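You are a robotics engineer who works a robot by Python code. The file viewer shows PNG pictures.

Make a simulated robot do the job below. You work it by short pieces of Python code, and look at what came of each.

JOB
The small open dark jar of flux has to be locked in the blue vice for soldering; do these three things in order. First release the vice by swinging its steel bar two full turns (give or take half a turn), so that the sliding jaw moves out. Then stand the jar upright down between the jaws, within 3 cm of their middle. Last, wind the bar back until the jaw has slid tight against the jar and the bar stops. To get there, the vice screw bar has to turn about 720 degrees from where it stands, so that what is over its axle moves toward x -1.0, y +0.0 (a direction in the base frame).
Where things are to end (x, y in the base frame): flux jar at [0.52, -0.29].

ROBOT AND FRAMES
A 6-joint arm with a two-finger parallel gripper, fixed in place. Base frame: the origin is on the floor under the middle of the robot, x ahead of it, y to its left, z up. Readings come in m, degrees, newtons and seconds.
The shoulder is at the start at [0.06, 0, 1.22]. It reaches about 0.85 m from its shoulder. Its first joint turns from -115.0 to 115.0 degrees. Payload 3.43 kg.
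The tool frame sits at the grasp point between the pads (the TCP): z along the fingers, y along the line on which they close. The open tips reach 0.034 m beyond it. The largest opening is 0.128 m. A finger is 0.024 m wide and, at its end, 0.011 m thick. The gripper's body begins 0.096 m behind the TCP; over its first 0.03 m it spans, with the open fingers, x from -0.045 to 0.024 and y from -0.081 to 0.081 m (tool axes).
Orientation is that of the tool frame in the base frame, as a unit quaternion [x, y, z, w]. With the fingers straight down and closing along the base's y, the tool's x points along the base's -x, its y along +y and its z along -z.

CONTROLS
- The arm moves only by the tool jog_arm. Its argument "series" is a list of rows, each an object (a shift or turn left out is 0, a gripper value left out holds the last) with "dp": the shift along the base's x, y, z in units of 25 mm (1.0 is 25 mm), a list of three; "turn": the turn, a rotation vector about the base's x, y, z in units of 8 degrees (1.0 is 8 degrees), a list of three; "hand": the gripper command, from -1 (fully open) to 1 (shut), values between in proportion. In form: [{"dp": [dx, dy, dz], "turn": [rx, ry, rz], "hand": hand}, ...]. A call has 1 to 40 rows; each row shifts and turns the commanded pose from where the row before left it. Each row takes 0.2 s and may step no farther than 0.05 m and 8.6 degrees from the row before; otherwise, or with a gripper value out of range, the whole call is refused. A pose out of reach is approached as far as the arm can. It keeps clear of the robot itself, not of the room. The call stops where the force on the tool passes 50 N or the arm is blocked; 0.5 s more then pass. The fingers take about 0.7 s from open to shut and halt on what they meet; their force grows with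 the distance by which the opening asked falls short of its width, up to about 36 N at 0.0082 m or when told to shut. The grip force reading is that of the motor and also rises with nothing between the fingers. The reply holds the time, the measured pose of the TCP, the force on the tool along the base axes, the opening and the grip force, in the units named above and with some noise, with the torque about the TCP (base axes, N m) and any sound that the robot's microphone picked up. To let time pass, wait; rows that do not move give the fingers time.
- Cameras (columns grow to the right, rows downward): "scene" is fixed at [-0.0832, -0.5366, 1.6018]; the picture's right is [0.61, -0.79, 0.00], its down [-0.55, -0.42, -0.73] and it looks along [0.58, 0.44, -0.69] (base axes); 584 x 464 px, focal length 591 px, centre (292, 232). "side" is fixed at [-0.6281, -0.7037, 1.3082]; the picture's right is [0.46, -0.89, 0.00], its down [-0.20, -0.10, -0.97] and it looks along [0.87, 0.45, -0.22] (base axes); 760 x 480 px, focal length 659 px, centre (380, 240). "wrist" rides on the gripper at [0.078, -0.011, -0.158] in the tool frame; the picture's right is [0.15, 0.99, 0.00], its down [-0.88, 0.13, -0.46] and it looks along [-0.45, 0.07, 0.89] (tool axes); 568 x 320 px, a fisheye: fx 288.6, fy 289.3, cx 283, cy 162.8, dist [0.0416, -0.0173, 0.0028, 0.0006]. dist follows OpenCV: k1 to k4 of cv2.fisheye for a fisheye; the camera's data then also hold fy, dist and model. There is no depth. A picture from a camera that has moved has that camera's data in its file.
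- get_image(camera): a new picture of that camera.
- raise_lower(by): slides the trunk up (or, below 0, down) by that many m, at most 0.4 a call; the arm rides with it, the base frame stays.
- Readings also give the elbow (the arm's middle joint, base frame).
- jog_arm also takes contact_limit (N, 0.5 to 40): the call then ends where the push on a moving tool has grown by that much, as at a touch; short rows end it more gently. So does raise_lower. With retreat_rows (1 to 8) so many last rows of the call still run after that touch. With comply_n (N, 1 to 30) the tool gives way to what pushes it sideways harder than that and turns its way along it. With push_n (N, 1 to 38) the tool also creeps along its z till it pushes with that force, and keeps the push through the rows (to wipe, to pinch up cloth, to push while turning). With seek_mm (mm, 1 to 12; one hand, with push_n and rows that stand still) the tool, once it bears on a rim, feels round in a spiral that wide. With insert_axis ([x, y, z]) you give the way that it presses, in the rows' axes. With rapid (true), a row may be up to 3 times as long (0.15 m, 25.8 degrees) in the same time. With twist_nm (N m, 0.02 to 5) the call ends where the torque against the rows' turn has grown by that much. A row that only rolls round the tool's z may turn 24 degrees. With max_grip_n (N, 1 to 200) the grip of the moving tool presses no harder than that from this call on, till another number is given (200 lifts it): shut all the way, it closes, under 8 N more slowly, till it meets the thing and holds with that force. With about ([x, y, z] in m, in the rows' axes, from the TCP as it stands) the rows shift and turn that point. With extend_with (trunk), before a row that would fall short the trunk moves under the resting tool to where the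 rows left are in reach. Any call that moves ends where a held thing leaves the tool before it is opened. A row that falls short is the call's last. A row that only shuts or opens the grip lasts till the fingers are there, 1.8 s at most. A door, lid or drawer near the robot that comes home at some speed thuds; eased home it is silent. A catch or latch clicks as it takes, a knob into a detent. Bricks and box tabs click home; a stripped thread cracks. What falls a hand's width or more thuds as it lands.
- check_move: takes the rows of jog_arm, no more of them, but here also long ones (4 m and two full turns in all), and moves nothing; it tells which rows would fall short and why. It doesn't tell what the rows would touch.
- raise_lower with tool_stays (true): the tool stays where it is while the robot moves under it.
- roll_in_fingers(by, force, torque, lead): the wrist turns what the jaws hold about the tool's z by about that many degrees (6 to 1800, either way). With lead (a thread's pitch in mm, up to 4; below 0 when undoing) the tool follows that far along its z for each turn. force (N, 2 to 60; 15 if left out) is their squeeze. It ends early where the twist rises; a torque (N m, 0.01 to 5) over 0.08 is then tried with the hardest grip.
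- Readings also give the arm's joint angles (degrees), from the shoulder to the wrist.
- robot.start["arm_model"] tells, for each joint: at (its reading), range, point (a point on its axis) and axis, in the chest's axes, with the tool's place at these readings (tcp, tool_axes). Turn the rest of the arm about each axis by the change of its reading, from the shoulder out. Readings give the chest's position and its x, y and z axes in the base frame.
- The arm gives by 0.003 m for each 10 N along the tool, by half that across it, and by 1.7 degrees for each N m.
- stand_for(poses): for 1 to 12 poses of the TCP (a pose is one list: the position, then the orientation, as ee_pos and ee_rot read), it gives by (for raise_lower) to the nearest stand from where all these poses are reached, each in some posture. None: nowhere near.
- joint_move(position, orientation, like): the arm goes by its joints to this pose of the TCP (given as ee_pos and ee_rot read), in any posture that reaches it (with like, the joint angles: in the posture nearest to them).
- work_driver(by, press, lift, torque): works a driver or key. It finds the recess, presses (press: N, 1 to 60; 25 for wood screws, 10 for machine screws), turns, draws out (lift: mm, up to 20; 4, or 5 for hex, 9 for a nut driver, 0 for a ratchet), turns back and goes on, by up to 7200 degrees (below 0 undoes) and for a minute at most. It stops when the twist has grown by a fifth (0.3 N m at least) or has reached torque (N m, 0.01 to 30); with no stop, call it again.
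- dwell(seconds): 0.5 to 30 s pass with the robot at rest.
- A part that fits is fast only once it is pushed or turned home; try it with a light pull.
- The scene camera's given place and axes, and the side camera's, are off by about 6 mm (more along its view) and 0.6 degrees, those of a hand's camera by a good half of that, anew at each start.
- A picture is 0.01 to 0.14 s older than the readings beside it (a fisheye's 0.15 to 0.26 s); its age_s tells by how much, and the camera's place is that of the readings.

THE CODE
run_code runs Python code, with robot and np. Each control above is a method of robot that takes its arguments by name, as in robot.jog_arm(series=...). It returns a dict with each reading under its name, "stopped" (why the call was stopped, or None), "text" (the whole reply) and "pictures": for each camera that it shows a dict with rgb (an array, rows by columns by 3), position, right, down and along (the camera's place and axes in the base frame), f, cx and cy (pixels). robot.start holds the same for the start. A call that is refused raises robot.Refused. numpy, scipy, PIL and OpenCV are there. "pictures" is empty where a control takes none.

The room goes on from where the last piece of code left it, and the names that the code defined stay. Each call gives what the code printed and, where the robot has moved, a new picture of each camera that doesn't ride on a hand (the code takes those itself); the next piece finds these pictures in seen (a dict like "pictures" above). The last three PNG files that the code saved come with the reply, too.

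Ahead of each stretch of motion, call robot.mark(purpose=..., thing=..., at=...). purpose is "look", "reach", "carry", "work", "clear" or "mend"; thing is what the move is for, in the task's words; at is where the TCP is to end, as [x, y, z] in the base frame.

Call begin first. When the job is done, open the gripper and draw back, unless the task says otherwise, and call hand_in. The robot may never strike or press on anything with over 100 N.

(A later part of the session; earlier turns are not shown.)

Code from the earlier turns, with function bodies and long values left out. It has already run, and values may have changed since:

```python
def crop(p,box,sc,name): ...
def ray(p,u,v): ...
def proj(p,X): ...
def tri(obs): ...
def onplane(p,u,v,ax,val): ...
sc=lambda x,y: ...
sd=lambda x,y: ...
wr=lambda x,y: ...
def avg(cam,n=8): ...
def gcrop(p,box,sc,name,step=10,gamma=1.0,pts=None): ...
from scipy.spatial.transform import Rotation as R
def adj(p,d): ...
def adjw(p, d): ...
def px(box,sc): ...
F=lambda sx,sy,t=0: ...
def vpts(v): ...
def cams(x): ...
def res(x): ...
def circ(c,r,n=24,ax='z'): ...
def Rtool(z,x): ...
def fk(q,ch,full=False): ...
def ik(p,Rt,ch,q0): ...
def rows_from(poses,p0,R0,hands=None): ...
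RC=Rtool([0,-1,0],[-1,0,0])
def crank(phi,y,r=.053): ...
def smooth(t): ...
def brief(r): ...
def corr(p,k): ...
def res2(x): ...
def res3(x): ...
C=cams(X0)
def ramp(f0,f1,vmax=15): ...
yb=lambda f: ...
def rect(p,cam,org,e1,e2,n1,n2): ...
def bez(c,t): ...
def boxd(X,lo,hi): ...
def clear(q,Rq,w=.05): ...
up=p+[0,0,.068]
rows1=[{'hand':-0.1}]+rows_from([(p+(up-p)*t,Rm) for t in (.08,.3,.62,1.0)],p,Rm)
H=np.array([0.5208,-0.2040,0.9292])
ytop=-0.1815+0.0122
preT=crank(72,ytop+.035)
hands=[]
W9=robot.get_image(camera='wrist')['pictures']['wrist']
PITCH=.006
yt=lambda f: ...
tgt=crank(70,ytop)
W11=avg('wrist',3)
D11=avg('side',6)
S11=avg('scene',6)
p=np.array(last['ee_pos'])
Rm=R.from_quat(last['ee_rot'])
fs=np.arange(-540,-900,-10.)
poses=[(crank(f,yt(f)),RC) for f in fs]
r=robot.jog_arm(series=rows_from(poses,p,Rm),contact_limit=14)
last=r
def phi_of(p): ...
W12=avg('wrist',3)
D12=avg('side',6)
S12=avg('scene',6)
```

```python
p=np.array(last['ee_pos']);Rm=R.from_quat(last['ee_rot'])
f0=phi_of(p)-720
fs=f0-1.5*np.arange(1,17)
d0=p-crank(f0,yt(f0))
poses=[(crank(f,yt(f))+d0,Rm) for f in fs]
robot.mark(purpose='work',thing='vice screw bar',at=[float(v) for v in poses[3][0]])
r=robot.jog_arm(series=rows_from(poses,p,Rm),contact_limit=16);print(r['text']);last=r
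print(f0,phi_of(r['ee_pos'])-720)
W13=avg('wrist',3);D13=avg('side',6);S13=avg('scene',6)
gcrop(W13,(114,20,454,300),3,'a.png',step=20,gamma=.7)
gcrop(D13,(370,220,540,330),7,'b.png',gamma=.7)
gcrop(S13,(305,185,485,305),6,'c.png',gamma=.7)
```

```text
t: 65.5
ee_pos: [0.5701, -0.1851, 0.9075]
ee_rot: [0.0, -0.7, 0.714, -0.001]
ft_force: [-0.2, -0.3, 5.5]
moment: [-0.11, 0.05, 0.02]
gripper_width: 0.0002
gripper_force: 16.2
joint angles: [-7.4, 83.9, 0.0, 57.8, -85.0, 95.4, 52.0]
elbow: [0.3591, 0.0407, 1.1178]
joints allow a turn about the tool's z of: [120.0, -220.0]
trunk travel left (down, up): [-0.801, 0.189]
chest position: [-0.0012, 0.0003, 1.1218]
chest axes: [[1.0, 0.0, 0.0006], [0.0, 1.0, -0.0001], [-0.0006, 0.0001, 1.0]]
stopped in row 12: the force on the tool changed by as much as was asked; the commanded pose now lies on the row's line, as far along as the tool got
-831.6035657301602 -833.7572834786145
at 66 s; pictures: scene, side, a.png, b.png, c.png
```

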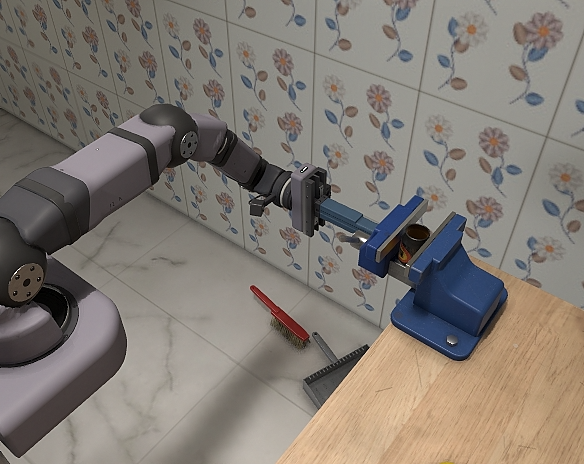

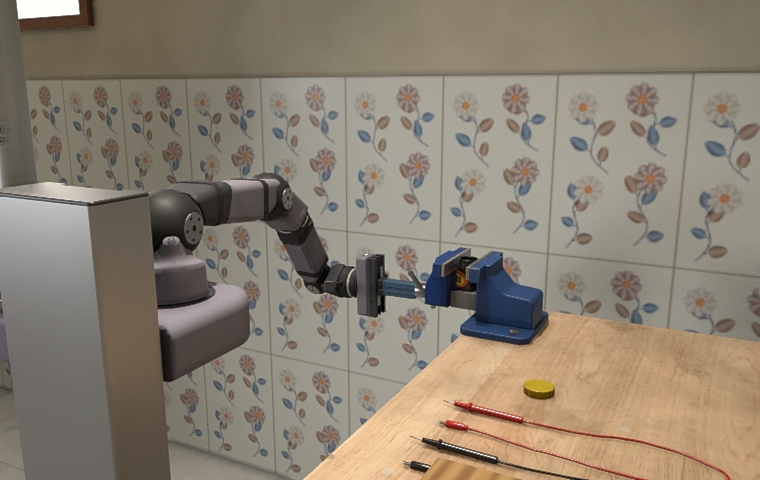

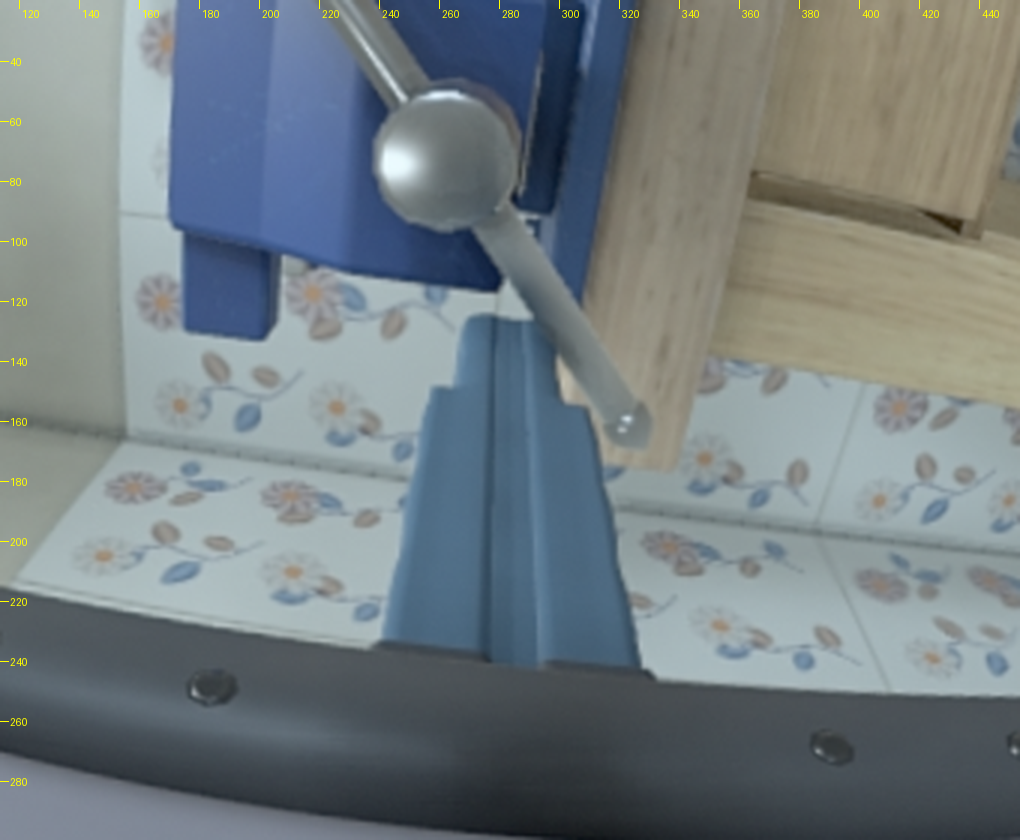

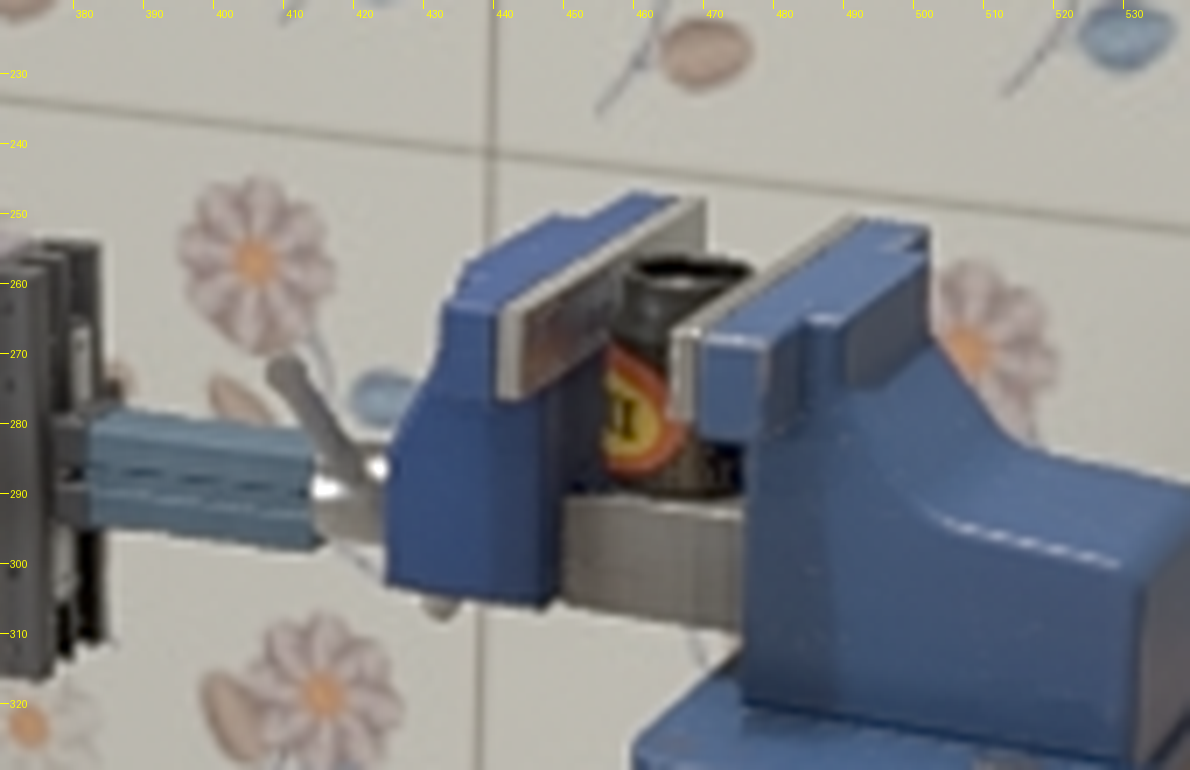

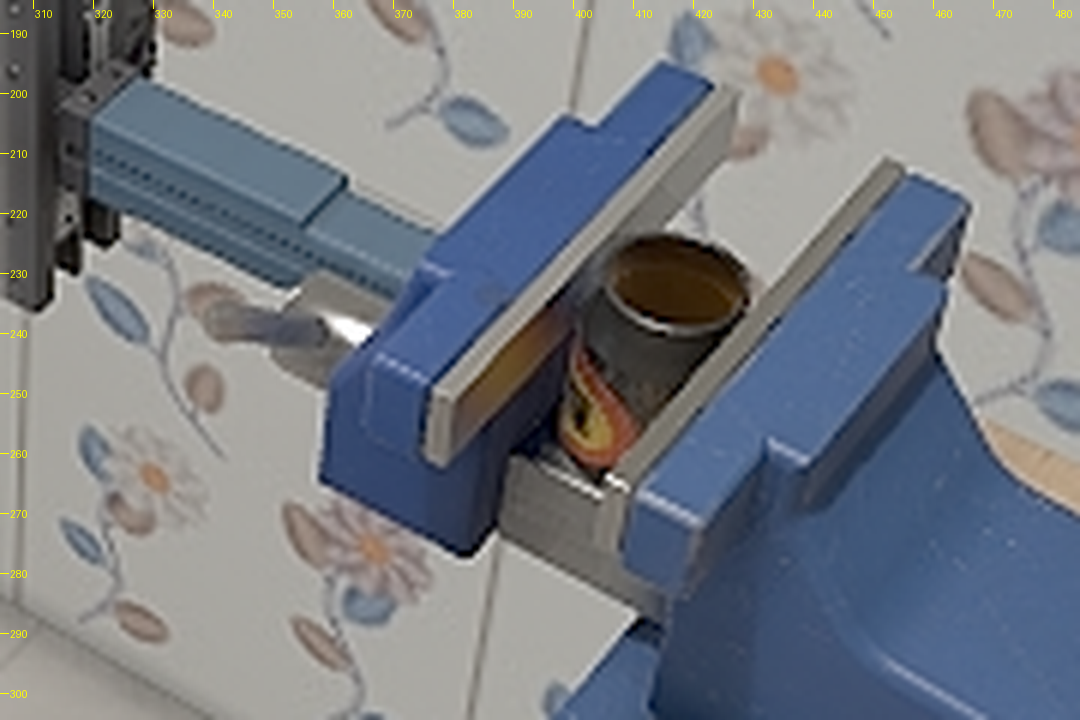

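```python
p=np.array(last['ee_pos']);Rm=R.from_quat(last['ee_rot'])
offs=[[.001,.001,.003],[.002,.008,.006],[.002,.025,.010],[0,.048,.018],[-.004,.072,.03],[-.008,.092,.042],[-.011,.105,.05],[-.012,.11,.053]]
poses=[(p+o,Rm) for o in offs];hands=[None,None,None,.5,-.2,-1,-1,-1]
robot.mark(purpose='clear',thing='vice screw bar',at=[float(v) for v in poses[-1][0]])
r=robot.jog_arm(series=rows_from(poses,p,Rm,hands));print(r['text']);last=r
W14=avg('wrist',3);D14=avg('side',8);S14=avg('scene',8)
gcrop(W14,(114,0,454,260),3,'a.png',step=20,gamma=.7)
Jf=np.array([.520,-.3012,.9421])
gcrop(D14,(400,235,540,335),8,'b.png',gamma=.7,pts=[proj(C['D'],X) for X in circ(Jf+[0,0,.0575],.0178,12)])
gcrop(S14,(325,185,485,305),7,'c.png',gamma=.7,pts=[proj(C['S'],X) for X in circ(Jf+[0,0,.0575],.0178,12)])
a2=px((305,185),6);b2=px((370,220),7)
print('rim',tri([(C['S'],*a2(677,284)),(C['D'],*b2(688,271))]))
```

```text
t: 67.6
ee_pos: [0.5572, -0.074, 0.9564]
ee_rot: [0.002, 0.709, -0.705, 0.0]
ft_force: [0.0, 1.3, -0.6]
moment: [0.01, 0.0, 0.03]
gripper_width: 0.1278
gripper_force: 0.0
joint angles: [-19.5, 76.5, 0.0, 60.6, -75.1, 103.0, 49.0]
elbow: [0.3397, 0.098, 1.1572]
joints allow a turn about the tool's z of: [120.0, -220.0]
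trunk travel left (down, up): [-0.801, 0.189]
chest position: [-0.0007, 0.0002, 1.1219]
chest axes: [[1.0, 0.0, 0.0001], [0.0, 1.0, 0.0], [-0.0001, 0.0, 1.0]]
rim (array([ 0.5178, -0.3016,  1.0036]), [0.5, 0.5])
at 68 s; pictures: scene, side, a.png, b.png, c.png
```

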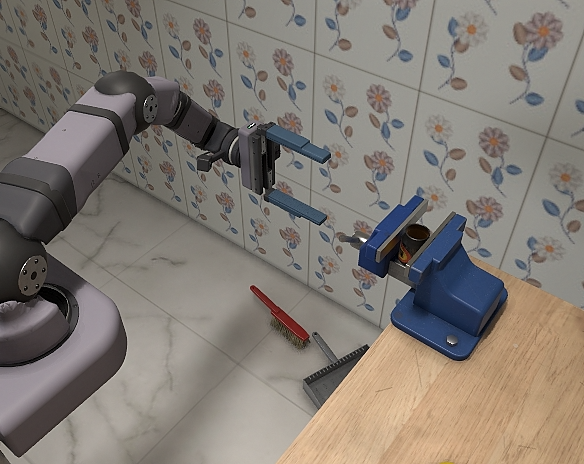

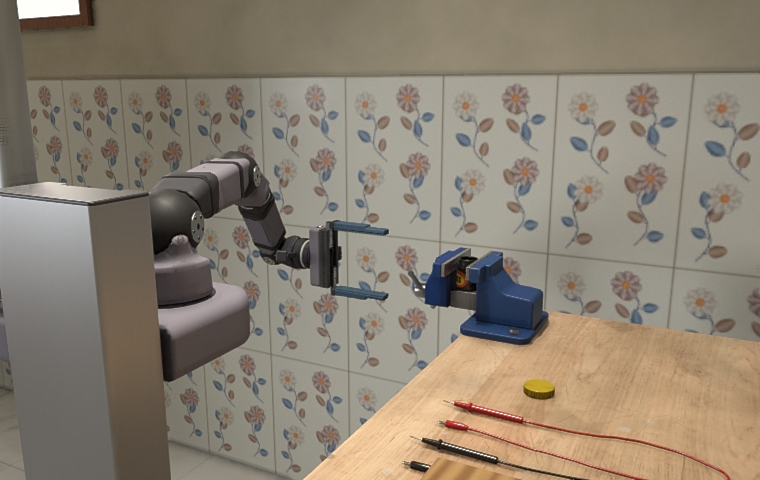

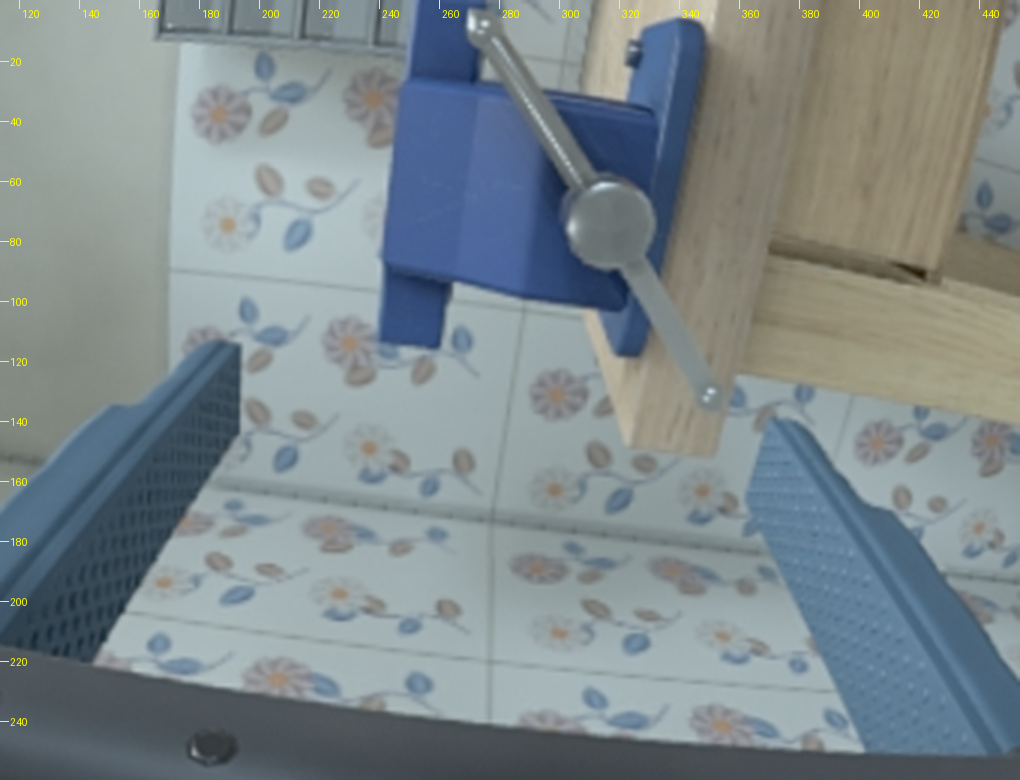

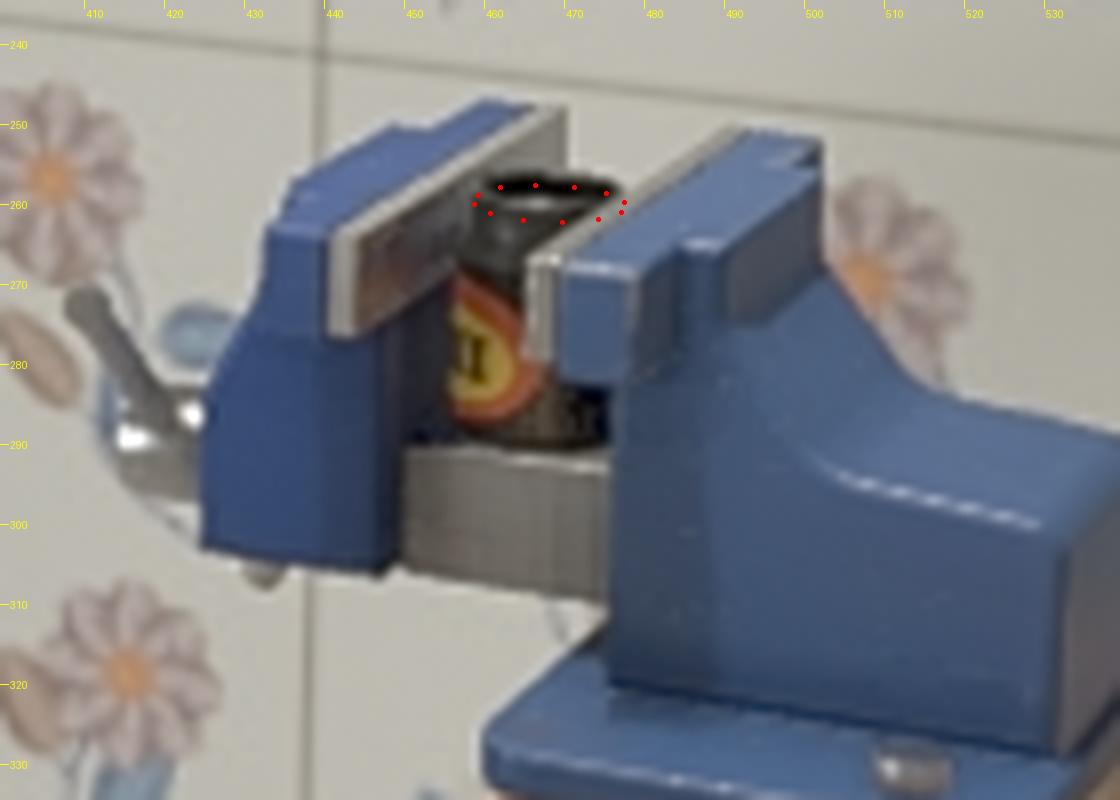

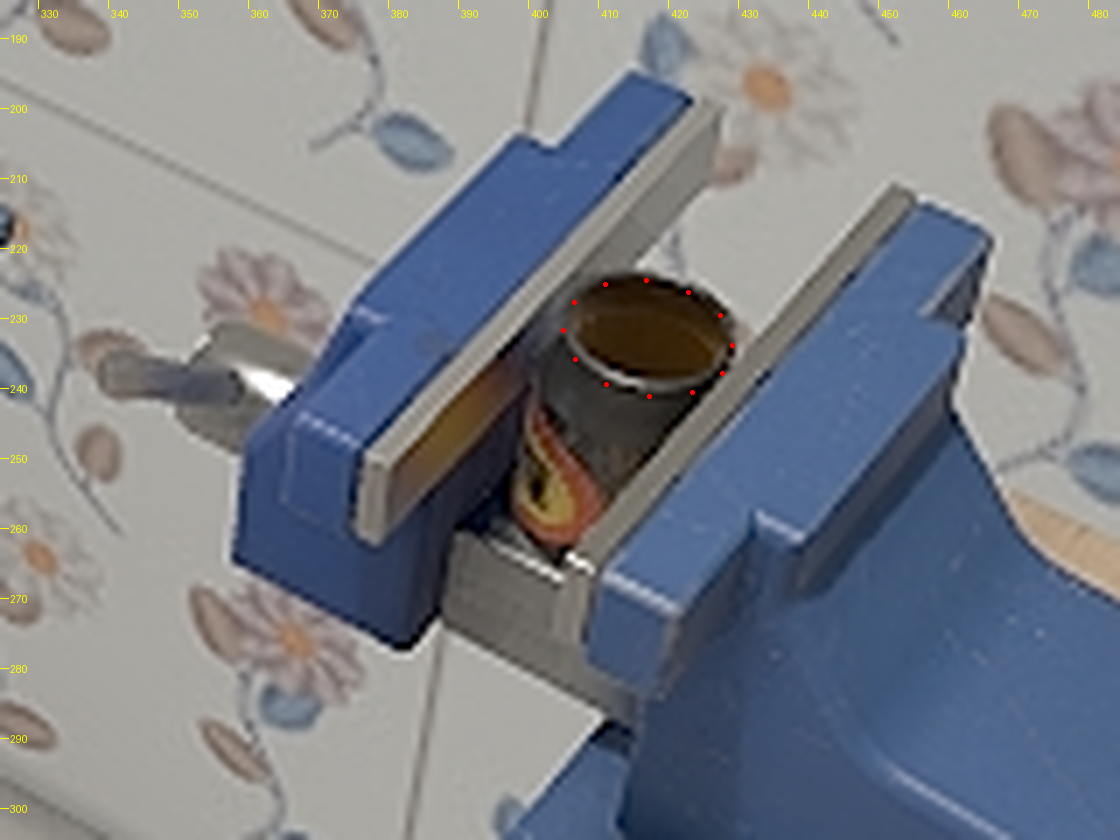

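Request:
hand_in()

```text
Handed in.
```

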